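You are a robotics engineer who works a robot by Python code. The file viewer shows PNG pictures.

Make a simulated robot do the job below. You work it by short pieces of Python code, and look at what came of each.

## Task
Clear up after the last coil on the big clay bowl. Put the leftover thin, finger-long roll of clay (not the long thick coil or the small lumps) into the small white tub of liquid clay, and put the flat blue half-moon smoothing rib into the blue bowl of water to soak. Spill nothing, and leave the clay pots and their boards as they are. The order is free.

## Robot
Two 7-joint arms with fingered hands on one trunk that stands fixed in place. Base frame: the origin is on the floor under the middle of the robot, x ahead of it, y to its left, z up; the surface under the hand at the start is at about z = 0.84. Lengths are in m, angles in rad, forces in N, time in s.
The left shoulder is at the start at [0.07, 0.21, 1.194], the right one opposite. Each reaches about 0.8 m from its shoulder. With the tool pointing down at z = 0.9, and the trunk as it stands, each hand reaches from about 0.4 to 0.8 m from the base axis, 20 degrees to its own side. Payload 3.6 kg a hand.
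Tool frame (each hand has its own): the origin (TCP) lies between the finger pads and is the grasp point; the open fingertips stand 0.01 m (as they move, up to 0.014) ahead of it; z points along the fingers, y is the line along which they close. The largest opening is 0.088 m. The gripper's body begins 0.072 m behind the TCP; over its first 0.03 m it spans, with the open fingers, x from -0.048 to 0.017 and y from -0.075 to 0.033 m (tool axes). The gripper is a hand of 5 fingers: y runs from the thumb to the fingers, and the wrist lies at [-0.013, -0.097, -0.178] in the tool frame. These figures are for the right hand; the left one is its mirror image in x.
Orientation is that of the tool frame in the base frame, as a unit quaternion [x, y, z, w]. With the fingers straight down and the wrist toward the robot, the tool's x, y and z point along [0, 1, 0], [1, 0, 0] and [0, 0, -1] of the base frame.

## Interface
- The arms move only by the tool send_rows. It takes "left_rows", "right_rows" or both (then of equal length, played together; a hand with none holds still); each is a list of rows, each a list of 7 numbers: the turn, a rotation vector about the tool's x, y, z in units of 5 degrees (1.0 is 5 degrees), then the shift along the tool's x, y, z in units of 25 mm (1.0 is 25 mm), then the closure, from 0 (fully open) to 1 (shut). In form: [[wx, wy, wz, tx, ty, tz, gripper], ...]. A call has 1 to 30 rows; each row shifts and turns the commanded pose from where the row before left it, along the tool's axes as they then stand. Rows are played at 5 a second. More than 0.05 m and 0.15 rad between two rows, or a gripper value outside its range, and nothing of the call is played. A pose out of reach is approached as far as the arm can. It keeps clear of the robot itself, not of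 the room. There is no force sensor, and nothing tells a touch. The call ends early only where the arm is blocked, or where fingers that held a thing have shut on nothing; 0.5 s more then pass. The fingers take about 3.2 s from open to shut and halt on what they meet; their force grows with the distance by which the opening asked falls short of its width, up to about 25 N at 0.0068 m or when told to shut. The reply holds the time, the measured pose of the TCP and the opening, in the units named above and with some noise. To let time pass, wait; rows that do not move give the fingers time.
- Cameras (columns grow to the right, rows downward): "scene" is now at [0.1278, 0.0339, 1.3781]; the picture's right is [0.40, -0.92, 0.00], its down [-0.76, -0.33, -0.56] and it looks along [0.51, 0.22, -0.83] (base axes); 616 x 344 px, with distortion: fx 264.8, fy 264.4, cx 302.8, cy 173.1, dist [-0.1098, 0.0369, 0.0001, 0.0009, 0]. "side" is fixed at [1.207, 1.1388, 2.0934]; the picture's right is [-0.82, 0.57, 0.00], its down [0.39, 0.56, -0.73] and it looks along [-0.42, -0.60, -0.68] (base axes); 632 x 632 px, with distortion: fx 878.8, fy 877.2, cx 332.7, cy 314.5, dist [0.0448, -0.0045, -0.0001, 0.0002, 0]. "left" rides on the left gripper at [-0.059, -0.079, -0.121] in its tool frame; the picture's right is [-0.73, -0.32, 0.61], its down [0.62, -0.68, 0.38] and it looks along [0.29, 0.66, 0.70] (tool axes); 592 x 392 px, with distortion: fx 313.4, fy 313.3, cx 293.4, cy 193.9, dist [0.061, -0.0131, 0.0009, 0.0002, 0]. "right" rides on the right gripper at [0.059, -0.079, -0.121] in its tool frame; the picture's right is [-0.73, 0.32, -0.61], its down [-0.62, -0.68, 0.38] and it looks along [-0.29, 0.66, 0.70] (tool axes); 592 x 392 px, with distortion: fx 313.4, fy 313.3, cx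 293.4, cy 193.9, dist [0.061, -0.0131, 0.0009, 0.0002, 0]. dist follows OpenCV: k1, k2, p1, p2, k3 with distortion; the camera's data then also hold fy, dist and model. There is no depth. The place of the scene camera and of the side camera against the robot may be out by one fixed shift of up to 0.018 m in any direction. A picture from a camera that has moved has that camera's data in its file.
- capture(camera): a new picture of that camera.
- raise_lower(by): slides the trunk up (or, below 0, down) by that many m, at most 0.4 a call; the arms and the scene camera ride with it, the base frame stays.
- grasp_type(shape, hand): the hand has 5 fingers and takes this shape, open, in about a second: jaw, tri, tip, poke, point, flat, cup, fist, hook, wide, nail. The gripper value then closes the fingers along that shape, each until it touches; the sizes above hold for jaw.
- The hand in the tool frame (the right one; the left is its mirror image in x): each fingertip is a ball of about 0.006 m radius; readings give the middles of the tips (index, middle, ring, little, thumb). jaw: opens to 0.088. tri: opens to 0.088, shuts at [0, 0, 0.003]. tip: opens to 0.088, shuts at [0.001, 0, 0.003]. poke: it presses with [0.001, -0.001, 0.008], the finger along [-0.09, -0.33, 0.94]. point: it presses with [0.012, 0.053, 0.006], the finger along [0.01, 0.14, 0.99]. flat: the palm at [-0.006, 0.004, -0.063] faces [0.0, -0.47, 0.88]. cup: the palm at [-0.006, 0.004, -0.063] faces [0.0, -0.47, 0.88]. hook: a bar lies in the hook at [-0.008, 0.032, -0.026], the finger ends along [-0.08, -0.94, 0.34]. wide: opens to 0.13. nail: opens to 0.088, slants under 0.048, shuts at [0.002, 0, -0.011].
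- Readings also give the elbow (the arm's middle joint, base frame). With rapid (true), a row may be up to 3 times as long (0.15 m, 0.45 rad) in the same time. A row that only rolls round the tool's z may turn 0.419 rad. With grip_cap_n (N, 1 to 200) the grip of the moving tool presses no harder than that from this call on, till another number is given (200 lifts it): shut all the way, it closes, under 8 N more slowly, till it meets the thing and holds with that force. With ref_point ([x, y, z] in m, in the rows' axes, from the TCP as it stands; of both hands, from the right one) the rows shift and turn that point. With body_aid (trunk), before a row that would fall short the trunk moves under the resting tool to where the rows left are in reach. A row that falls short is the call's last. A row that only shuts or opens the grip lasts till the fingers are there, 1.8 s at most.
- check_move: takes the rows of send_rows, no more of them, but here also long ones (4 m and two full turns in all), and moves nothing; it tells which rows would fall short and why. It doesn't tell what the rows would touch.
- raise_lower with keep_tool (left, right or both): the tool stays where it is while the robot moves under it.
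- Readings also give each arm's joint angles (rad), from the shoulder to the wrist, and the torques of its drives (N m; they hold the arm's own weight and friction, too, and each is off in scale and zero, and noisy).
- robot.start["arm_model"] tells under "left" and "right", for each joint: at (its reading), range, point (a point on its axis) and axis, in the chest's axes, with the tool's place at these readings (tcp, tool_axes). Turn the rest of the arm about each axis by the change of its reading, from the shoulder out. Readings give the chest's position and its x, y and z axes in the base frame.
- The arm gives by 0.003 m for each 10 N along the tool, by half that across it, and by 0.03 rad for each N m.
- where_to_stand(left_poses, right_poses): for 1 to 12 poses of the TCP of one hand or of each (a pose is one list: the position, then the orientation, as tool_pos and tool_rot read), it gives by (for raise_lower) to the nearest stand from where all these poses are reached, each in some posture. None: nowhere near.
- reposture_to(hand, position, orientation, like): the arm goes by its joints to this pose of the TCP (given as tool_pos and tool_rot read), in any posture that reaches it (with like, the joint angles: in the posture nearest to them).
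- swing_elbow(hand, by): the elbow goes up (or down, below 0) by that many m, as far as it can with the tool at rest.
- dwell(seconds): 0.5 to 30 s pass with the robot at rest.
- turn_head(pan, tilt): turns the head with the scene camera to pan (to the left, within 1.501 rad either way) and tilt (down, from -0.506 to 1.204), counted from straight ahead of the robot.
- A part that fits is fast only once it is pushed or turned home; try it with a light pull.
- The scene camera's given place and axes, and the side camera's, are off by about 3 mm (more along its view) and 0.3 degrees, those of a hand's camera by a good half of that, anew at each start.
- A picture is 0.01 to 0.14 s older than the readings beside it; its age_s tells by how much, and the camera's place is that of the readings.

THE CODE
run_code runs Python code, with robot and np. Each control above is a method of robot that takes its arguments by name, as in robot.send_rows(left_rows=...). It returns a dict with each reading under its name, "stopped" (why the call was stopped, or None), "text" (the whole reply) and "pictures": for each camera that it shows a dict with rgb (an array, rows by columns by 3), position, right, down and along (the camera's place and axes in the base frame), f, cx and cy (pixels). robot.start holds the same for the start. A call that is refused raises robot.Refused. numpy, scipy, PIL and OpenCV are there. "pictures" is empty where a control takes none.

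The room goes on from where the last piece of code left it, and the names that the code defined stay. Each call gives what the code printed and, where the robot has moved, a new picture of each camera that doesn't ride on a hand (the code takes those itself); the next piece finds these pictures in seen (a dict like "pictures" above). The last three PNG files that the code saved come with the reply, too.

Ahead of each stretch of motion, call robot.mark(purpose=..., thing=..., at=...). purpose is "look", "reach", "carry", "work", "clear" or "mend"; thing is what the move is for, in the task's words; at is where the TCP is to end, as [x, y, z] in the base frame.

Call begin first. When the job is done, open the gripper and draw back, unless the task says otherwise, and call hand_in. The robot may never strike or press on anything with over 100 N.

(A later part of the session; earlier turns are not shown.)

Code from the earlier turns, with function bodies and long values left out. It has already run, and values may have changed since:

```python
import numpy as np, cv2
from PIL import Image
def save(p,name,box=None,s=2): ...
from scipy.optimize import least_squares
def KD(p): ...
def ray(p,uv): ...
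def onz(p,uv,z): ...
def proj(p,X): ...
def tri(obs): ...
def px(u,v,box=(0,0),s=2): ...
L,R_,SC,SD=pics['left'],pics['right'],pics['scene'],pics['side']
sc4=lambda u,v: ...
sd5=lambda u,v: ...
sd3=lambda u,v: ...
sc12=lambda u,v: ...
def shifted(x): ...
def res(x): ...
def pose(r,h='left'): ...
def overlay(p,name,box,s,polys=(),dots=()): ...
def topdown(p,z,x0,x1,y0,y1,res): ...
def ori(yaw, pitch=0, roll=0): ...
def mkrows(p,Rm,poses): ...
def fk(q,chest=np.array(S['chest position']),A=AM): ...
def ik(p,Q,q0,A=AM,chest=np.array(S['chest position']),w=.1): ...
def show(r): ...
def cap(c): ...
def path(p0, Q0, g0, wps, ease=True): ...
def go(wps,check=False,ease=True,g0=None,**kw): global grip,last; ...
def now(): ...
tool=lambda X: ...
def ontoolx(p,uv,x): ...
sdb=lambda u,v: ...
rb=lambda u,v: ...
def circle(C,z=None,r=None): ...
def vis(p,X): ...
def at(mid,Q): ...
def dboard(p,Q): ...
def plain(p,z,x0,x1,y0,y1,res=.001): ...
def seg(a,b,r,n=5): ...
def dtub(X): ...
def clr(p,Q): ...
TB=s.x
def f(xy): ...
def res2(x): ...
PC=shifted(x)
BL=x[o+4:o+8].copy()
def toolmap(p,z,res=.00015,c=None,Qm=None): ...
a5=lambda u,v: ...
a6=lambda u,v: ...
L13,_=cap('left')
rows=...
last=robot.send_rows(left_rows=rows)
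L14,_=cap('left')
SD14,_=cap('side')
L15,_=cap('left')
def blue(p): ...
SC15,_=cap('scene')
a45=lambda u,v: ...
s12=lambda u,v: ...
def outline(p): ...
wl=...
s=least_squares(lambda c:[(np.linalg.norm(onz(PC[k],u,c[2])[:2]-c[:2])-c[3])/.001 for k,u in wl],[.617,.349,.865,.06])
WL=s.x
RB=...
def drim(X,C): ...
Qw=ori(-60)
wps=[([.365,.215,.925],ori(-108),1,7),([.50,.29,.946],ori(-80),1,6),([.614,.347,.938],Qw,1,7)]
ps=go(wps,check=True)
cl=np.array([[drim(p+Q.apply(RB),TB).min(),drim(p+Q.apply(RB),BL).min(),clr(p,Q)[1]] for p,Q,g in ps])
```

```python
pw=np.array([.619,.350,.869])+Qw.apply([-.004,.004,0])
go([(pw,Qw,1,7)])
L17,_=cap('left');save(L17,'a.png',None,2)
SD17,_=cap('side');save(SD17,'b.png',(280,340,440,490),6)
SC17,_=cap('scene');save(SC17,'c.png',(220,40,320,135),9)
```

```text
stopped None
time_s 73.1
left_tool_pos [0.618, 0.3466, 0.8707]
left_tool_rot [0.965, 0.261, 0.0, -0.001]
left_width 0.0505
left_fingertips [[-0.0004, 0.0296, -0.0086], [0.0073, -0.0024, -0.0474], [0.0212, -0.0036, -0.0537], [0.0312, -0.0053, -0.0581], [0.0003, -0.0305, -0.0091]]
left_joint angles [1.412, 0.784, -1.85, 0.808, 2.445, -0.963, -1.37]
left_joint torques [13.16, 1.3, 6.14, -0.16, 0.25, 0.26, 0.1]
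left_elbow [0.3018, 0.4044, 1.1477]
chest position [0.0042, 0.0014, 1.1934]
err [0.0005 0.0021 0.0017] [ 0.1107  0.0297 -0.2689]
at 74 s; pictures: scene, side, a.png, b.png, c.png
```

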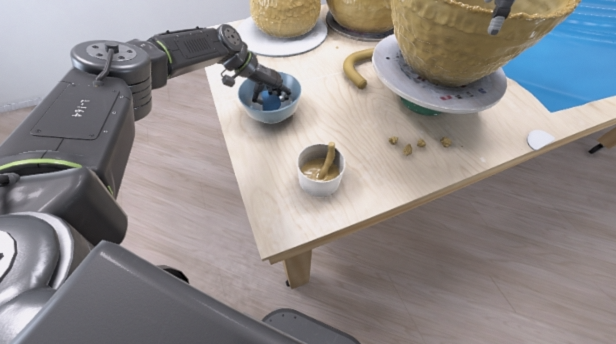

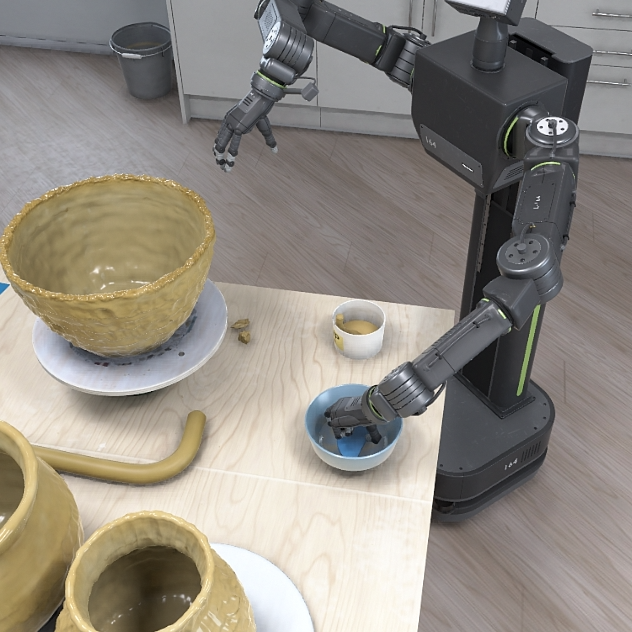

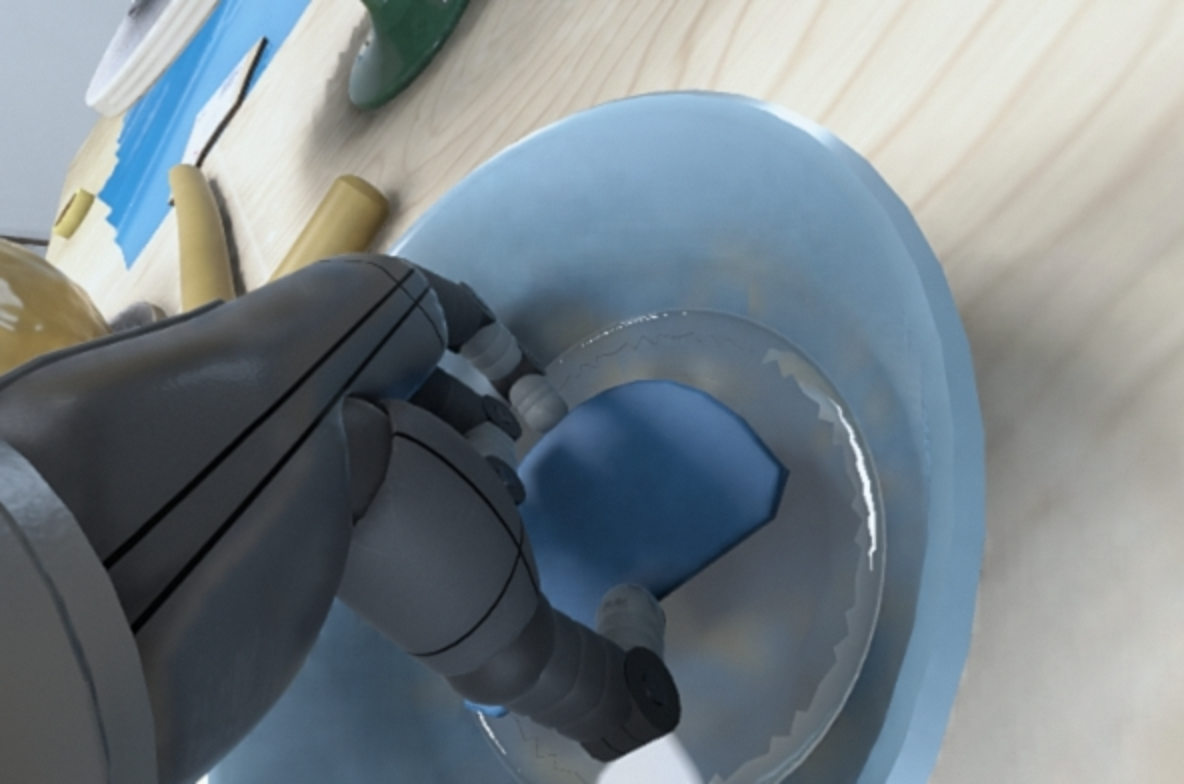

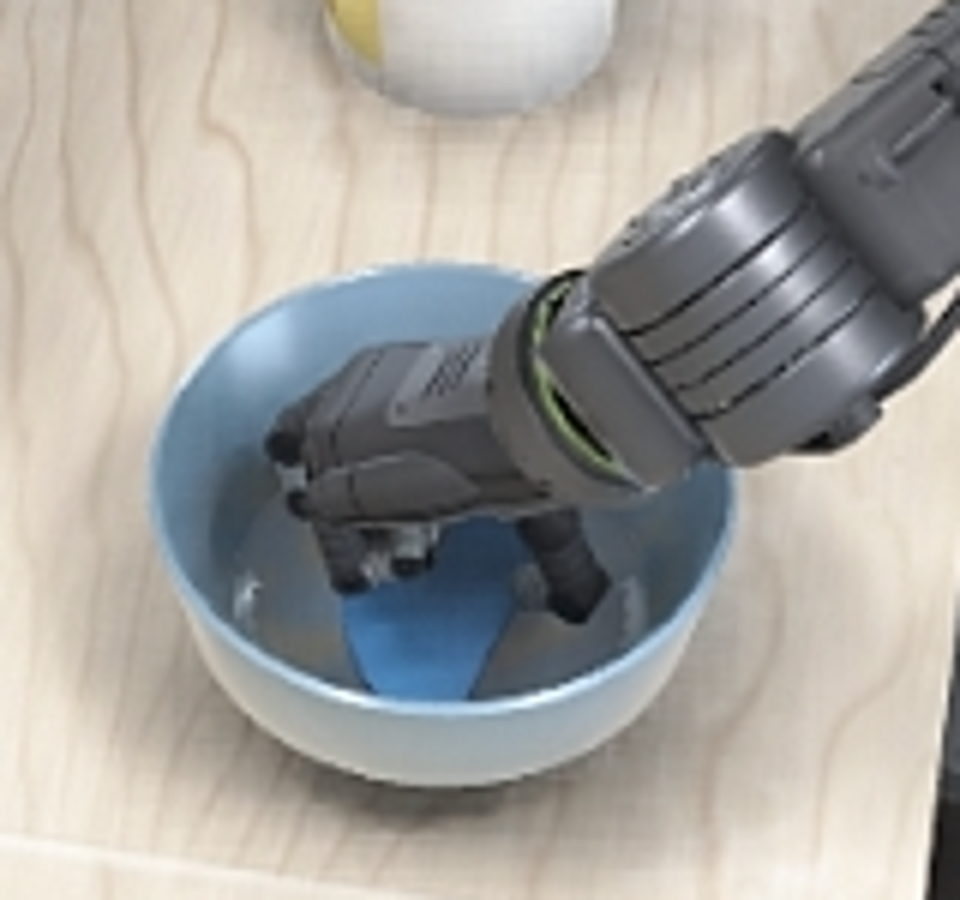

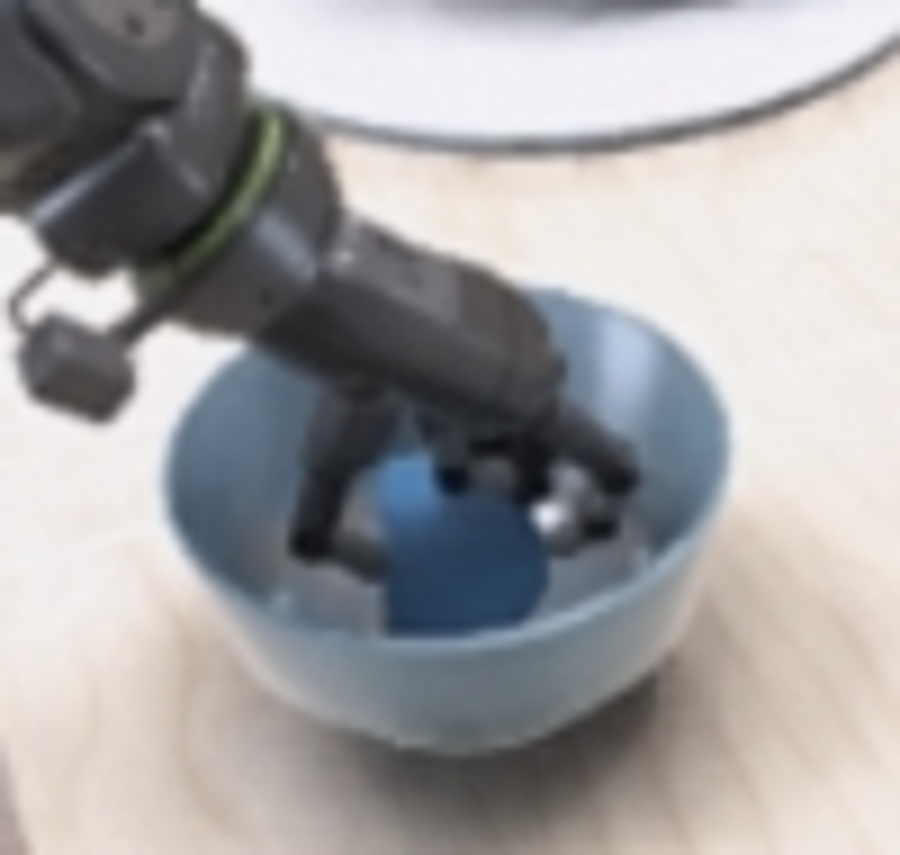

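```python
robot.mark(purpose='clear',thing='flat blue half-moon smoothing rib',at=[.56,.38,1.04])
t,Q=pose(last);t1=t+[0,0,-.002]
ps=path(t1,Q,.25,[(t1+[0,0,.07],Q,.25,5),([.56,.38,1.04],Q,0.,6)])
rows=mkrows(t,Q,[(t1,Q,1),(t1,Q,.25),(t1,Q,.25),(t1,Q,.25)]+ps)
c=robot.check_move(left_rows=rows)['text'];print(c)
if 'every row is in reach' in c:
    last=robot.send_rows(left_rows=rows);grip=0.;show(last)
    L18,_=cap('left');save(L18,'a.png',None,2)
    SD18,_=cap('side');save(SD18,'b.png',(280,280,460,490),5)
    SC18,_=cap('scene');save(SC18,'c.png',(200,0,560,300),3.5)
```

```text
every row is in reach
left fingertips at the last pose, as now bent (base frame): [[0.575, 0.353, 1.048], [0.566, 0.384, 1.087], [0.577, 0.392, 1.093], [0.585, 0.398, 1.097], [0.547, 0.405, 1.049]]
stopped None
time_s 78.8
left_tool_pos [0.5611, 0.3775, 1.0394]
left_tool_rot [0.965, 0.261, 0.001, -0.001]
left_width 0.0825
left_fingertips [[0.0001, 0.0494, 0.0024], [0.0071, -0.0031, -0.0406], [0.0214, -0.0064, -0.0463], [0.0311, -0.007, -0.0522], [-0.0002, -0.0504, 0.001]]
left_joint angles [1.822, 1.119, -1.868, 1.262, 2.239, -1.164, -1.044]
left_joint torques [10.27, -1.94, 8.66, -0.41, 0.31, 0.23, 0.08]
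left_elbow [0.2245, 0.4734, 1.2256]
chest position [0.0028, 0.0024, 1.1937]
at 80 s; pictures: scene, side, a.png, b.png, c.png
```

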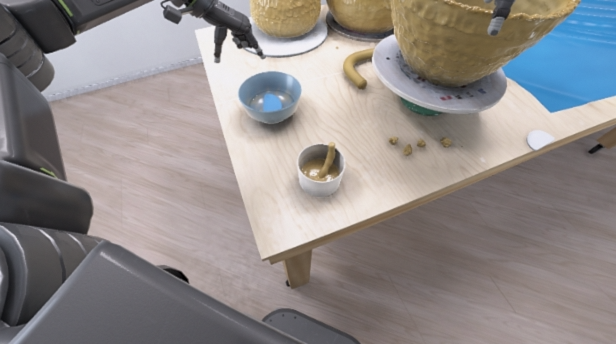

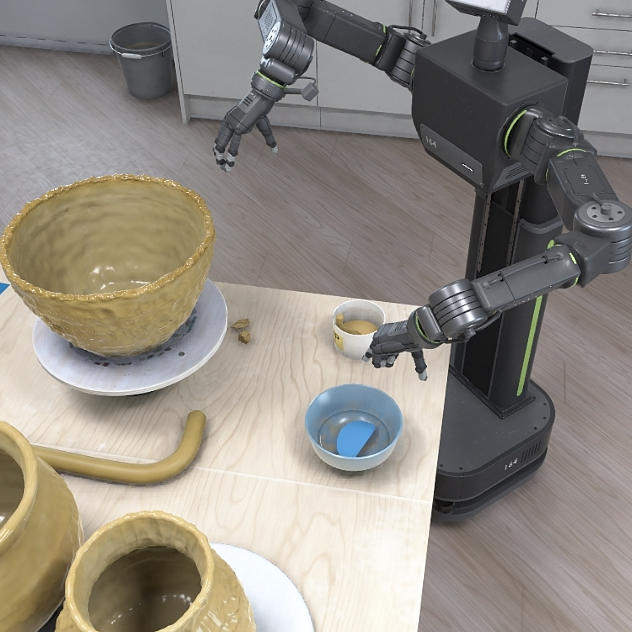

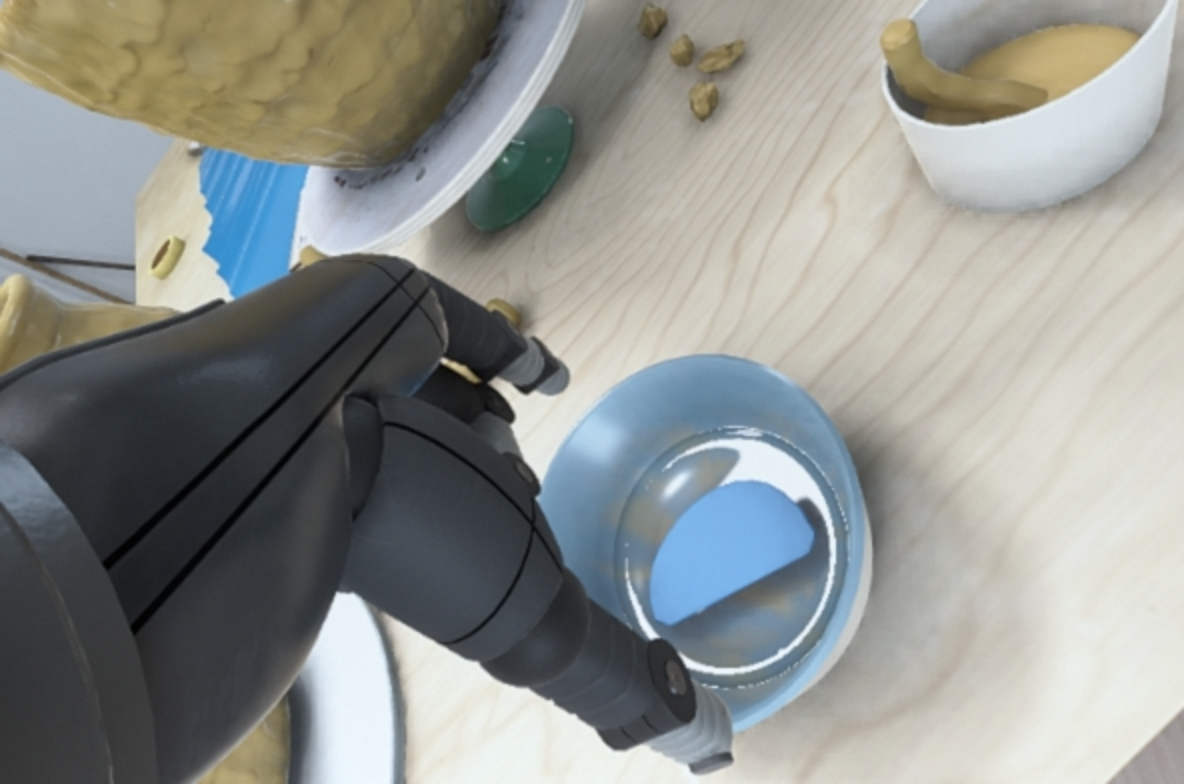

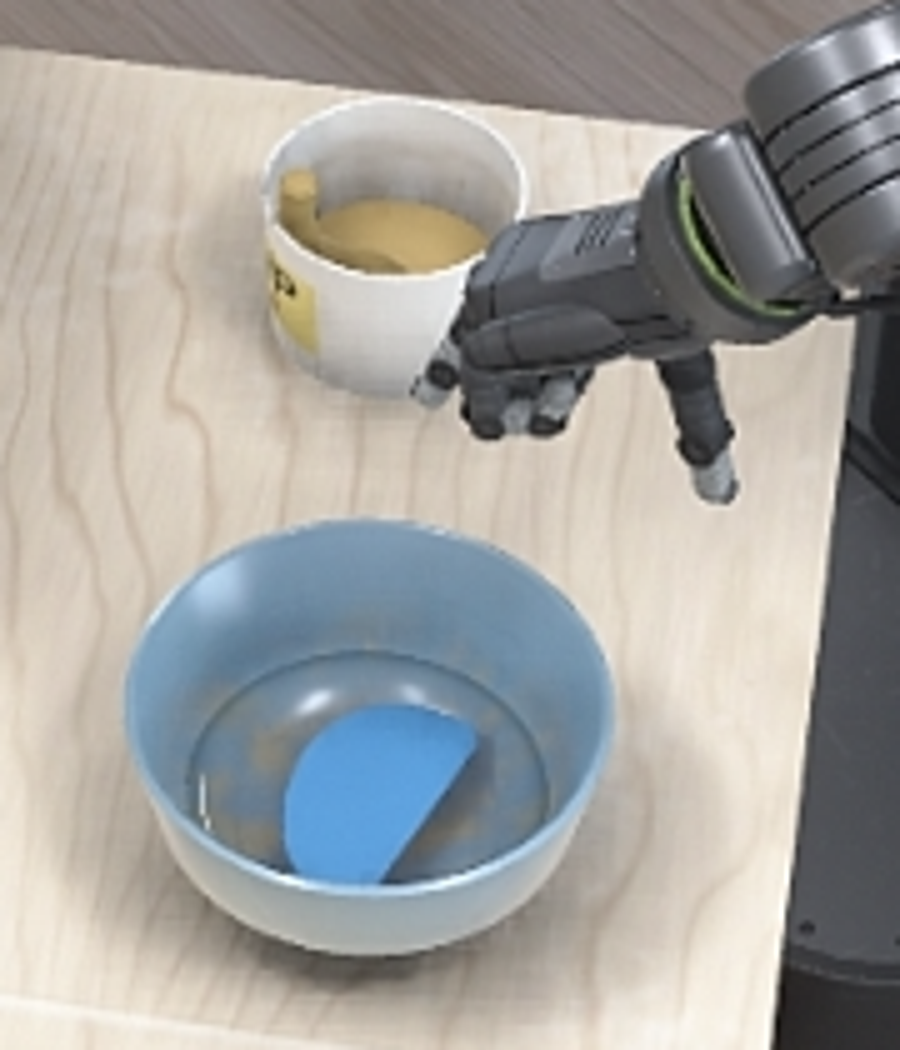

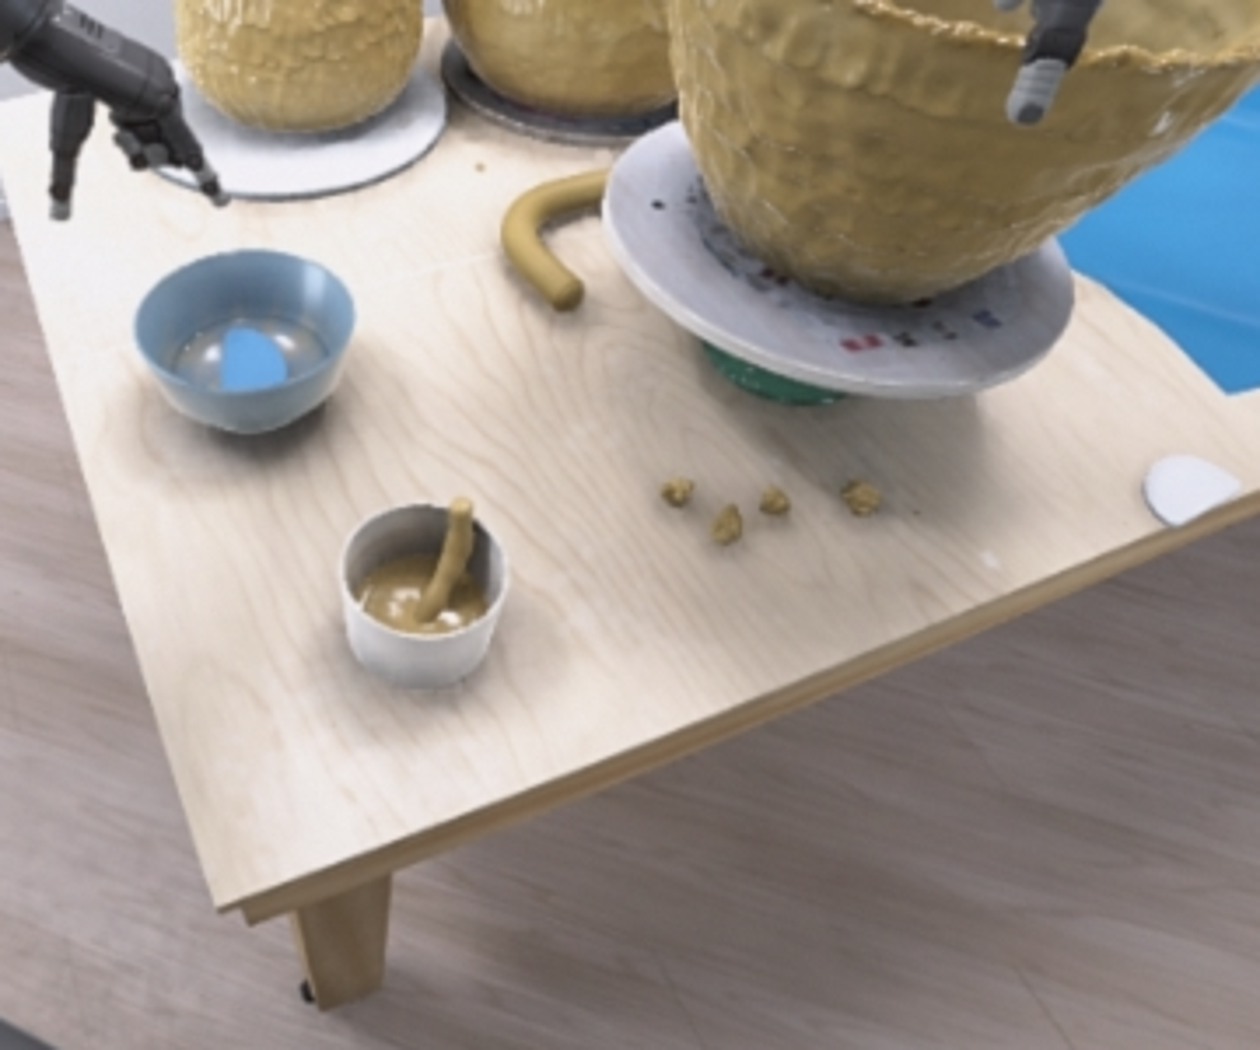

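```python
SD19,_=cap('side');L19,_=cap('left')
a=cv2.GaussianBlur(SD19['rgb'].astype(np.float32),(0,0),1);b=cv2.GaussianBlur(SD['rgb'].astype(np.float32),(0,0),1)
Image.fromarray(np.hstack([SD19['rgb'],np.clip(np.abs(a-b)*4,0,255).astype(np.uint8)])).save('a.png');save(L19,'b.png',None,2)
print('roll top',tri([(L19,px(898,33)),(PC['side'],px(298,183,(280,280),5))]))
print('rib corner',tri([(L19,px(815,535)),(PC['side'],px(474,724,(280,280),5))]))
```

```text
roll top (array([0.4973, 0.1336, 0.9315]), [array([-0. , -0.1]), array([-0.,  0.])])
rib corner (array([0.5697, 0.3467, 0.8687]), [array([0.8, 1.3]), array([-0.6, -0.4])])
at 84 s; pictures: a.png, b.png
```

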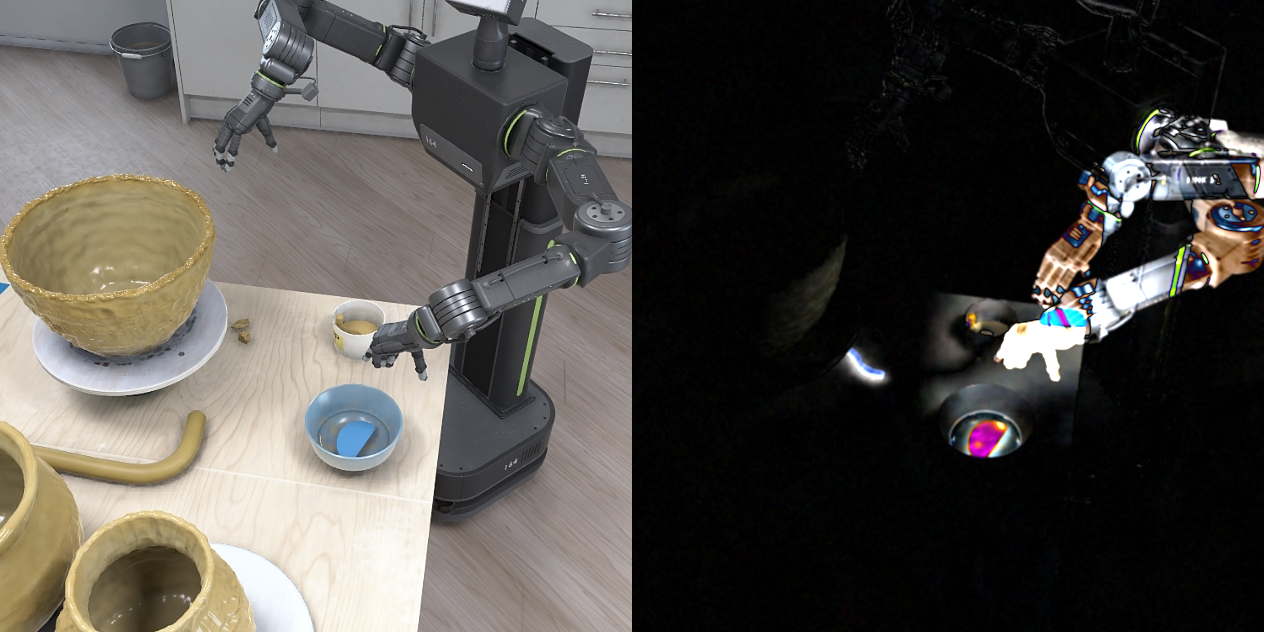

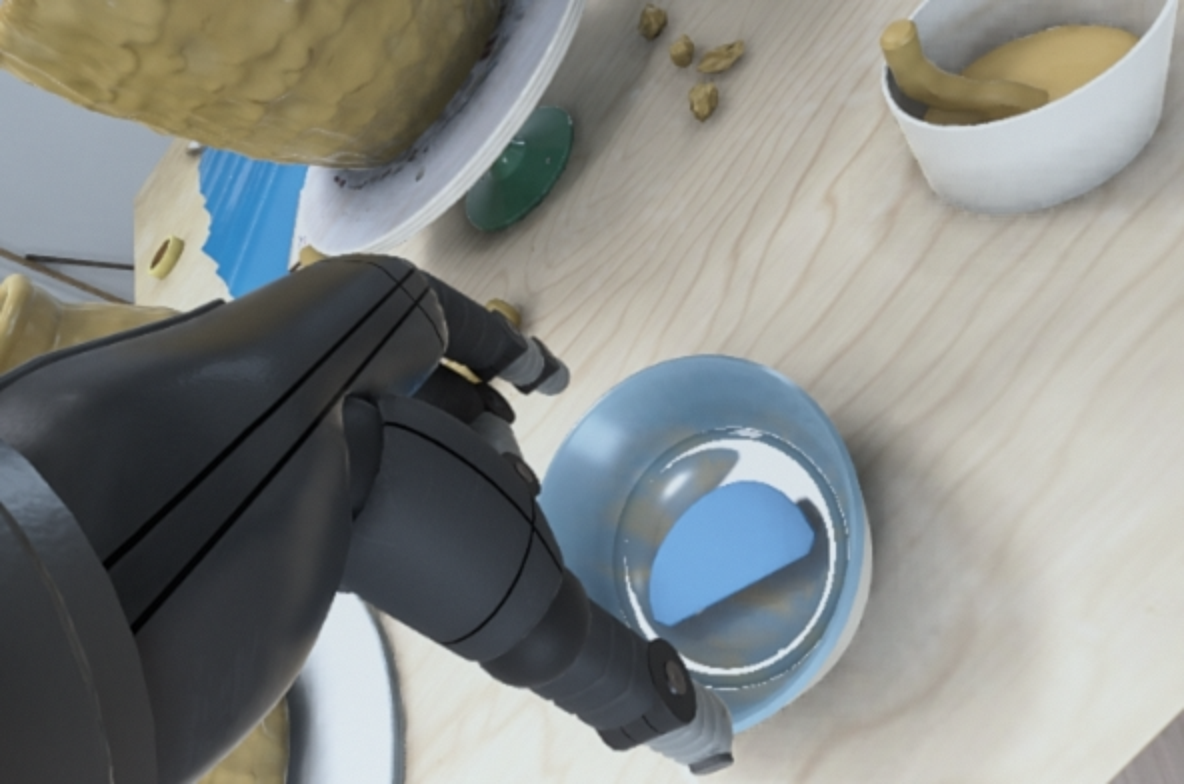

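Request:
hand_in()

```text
Handed in.
```

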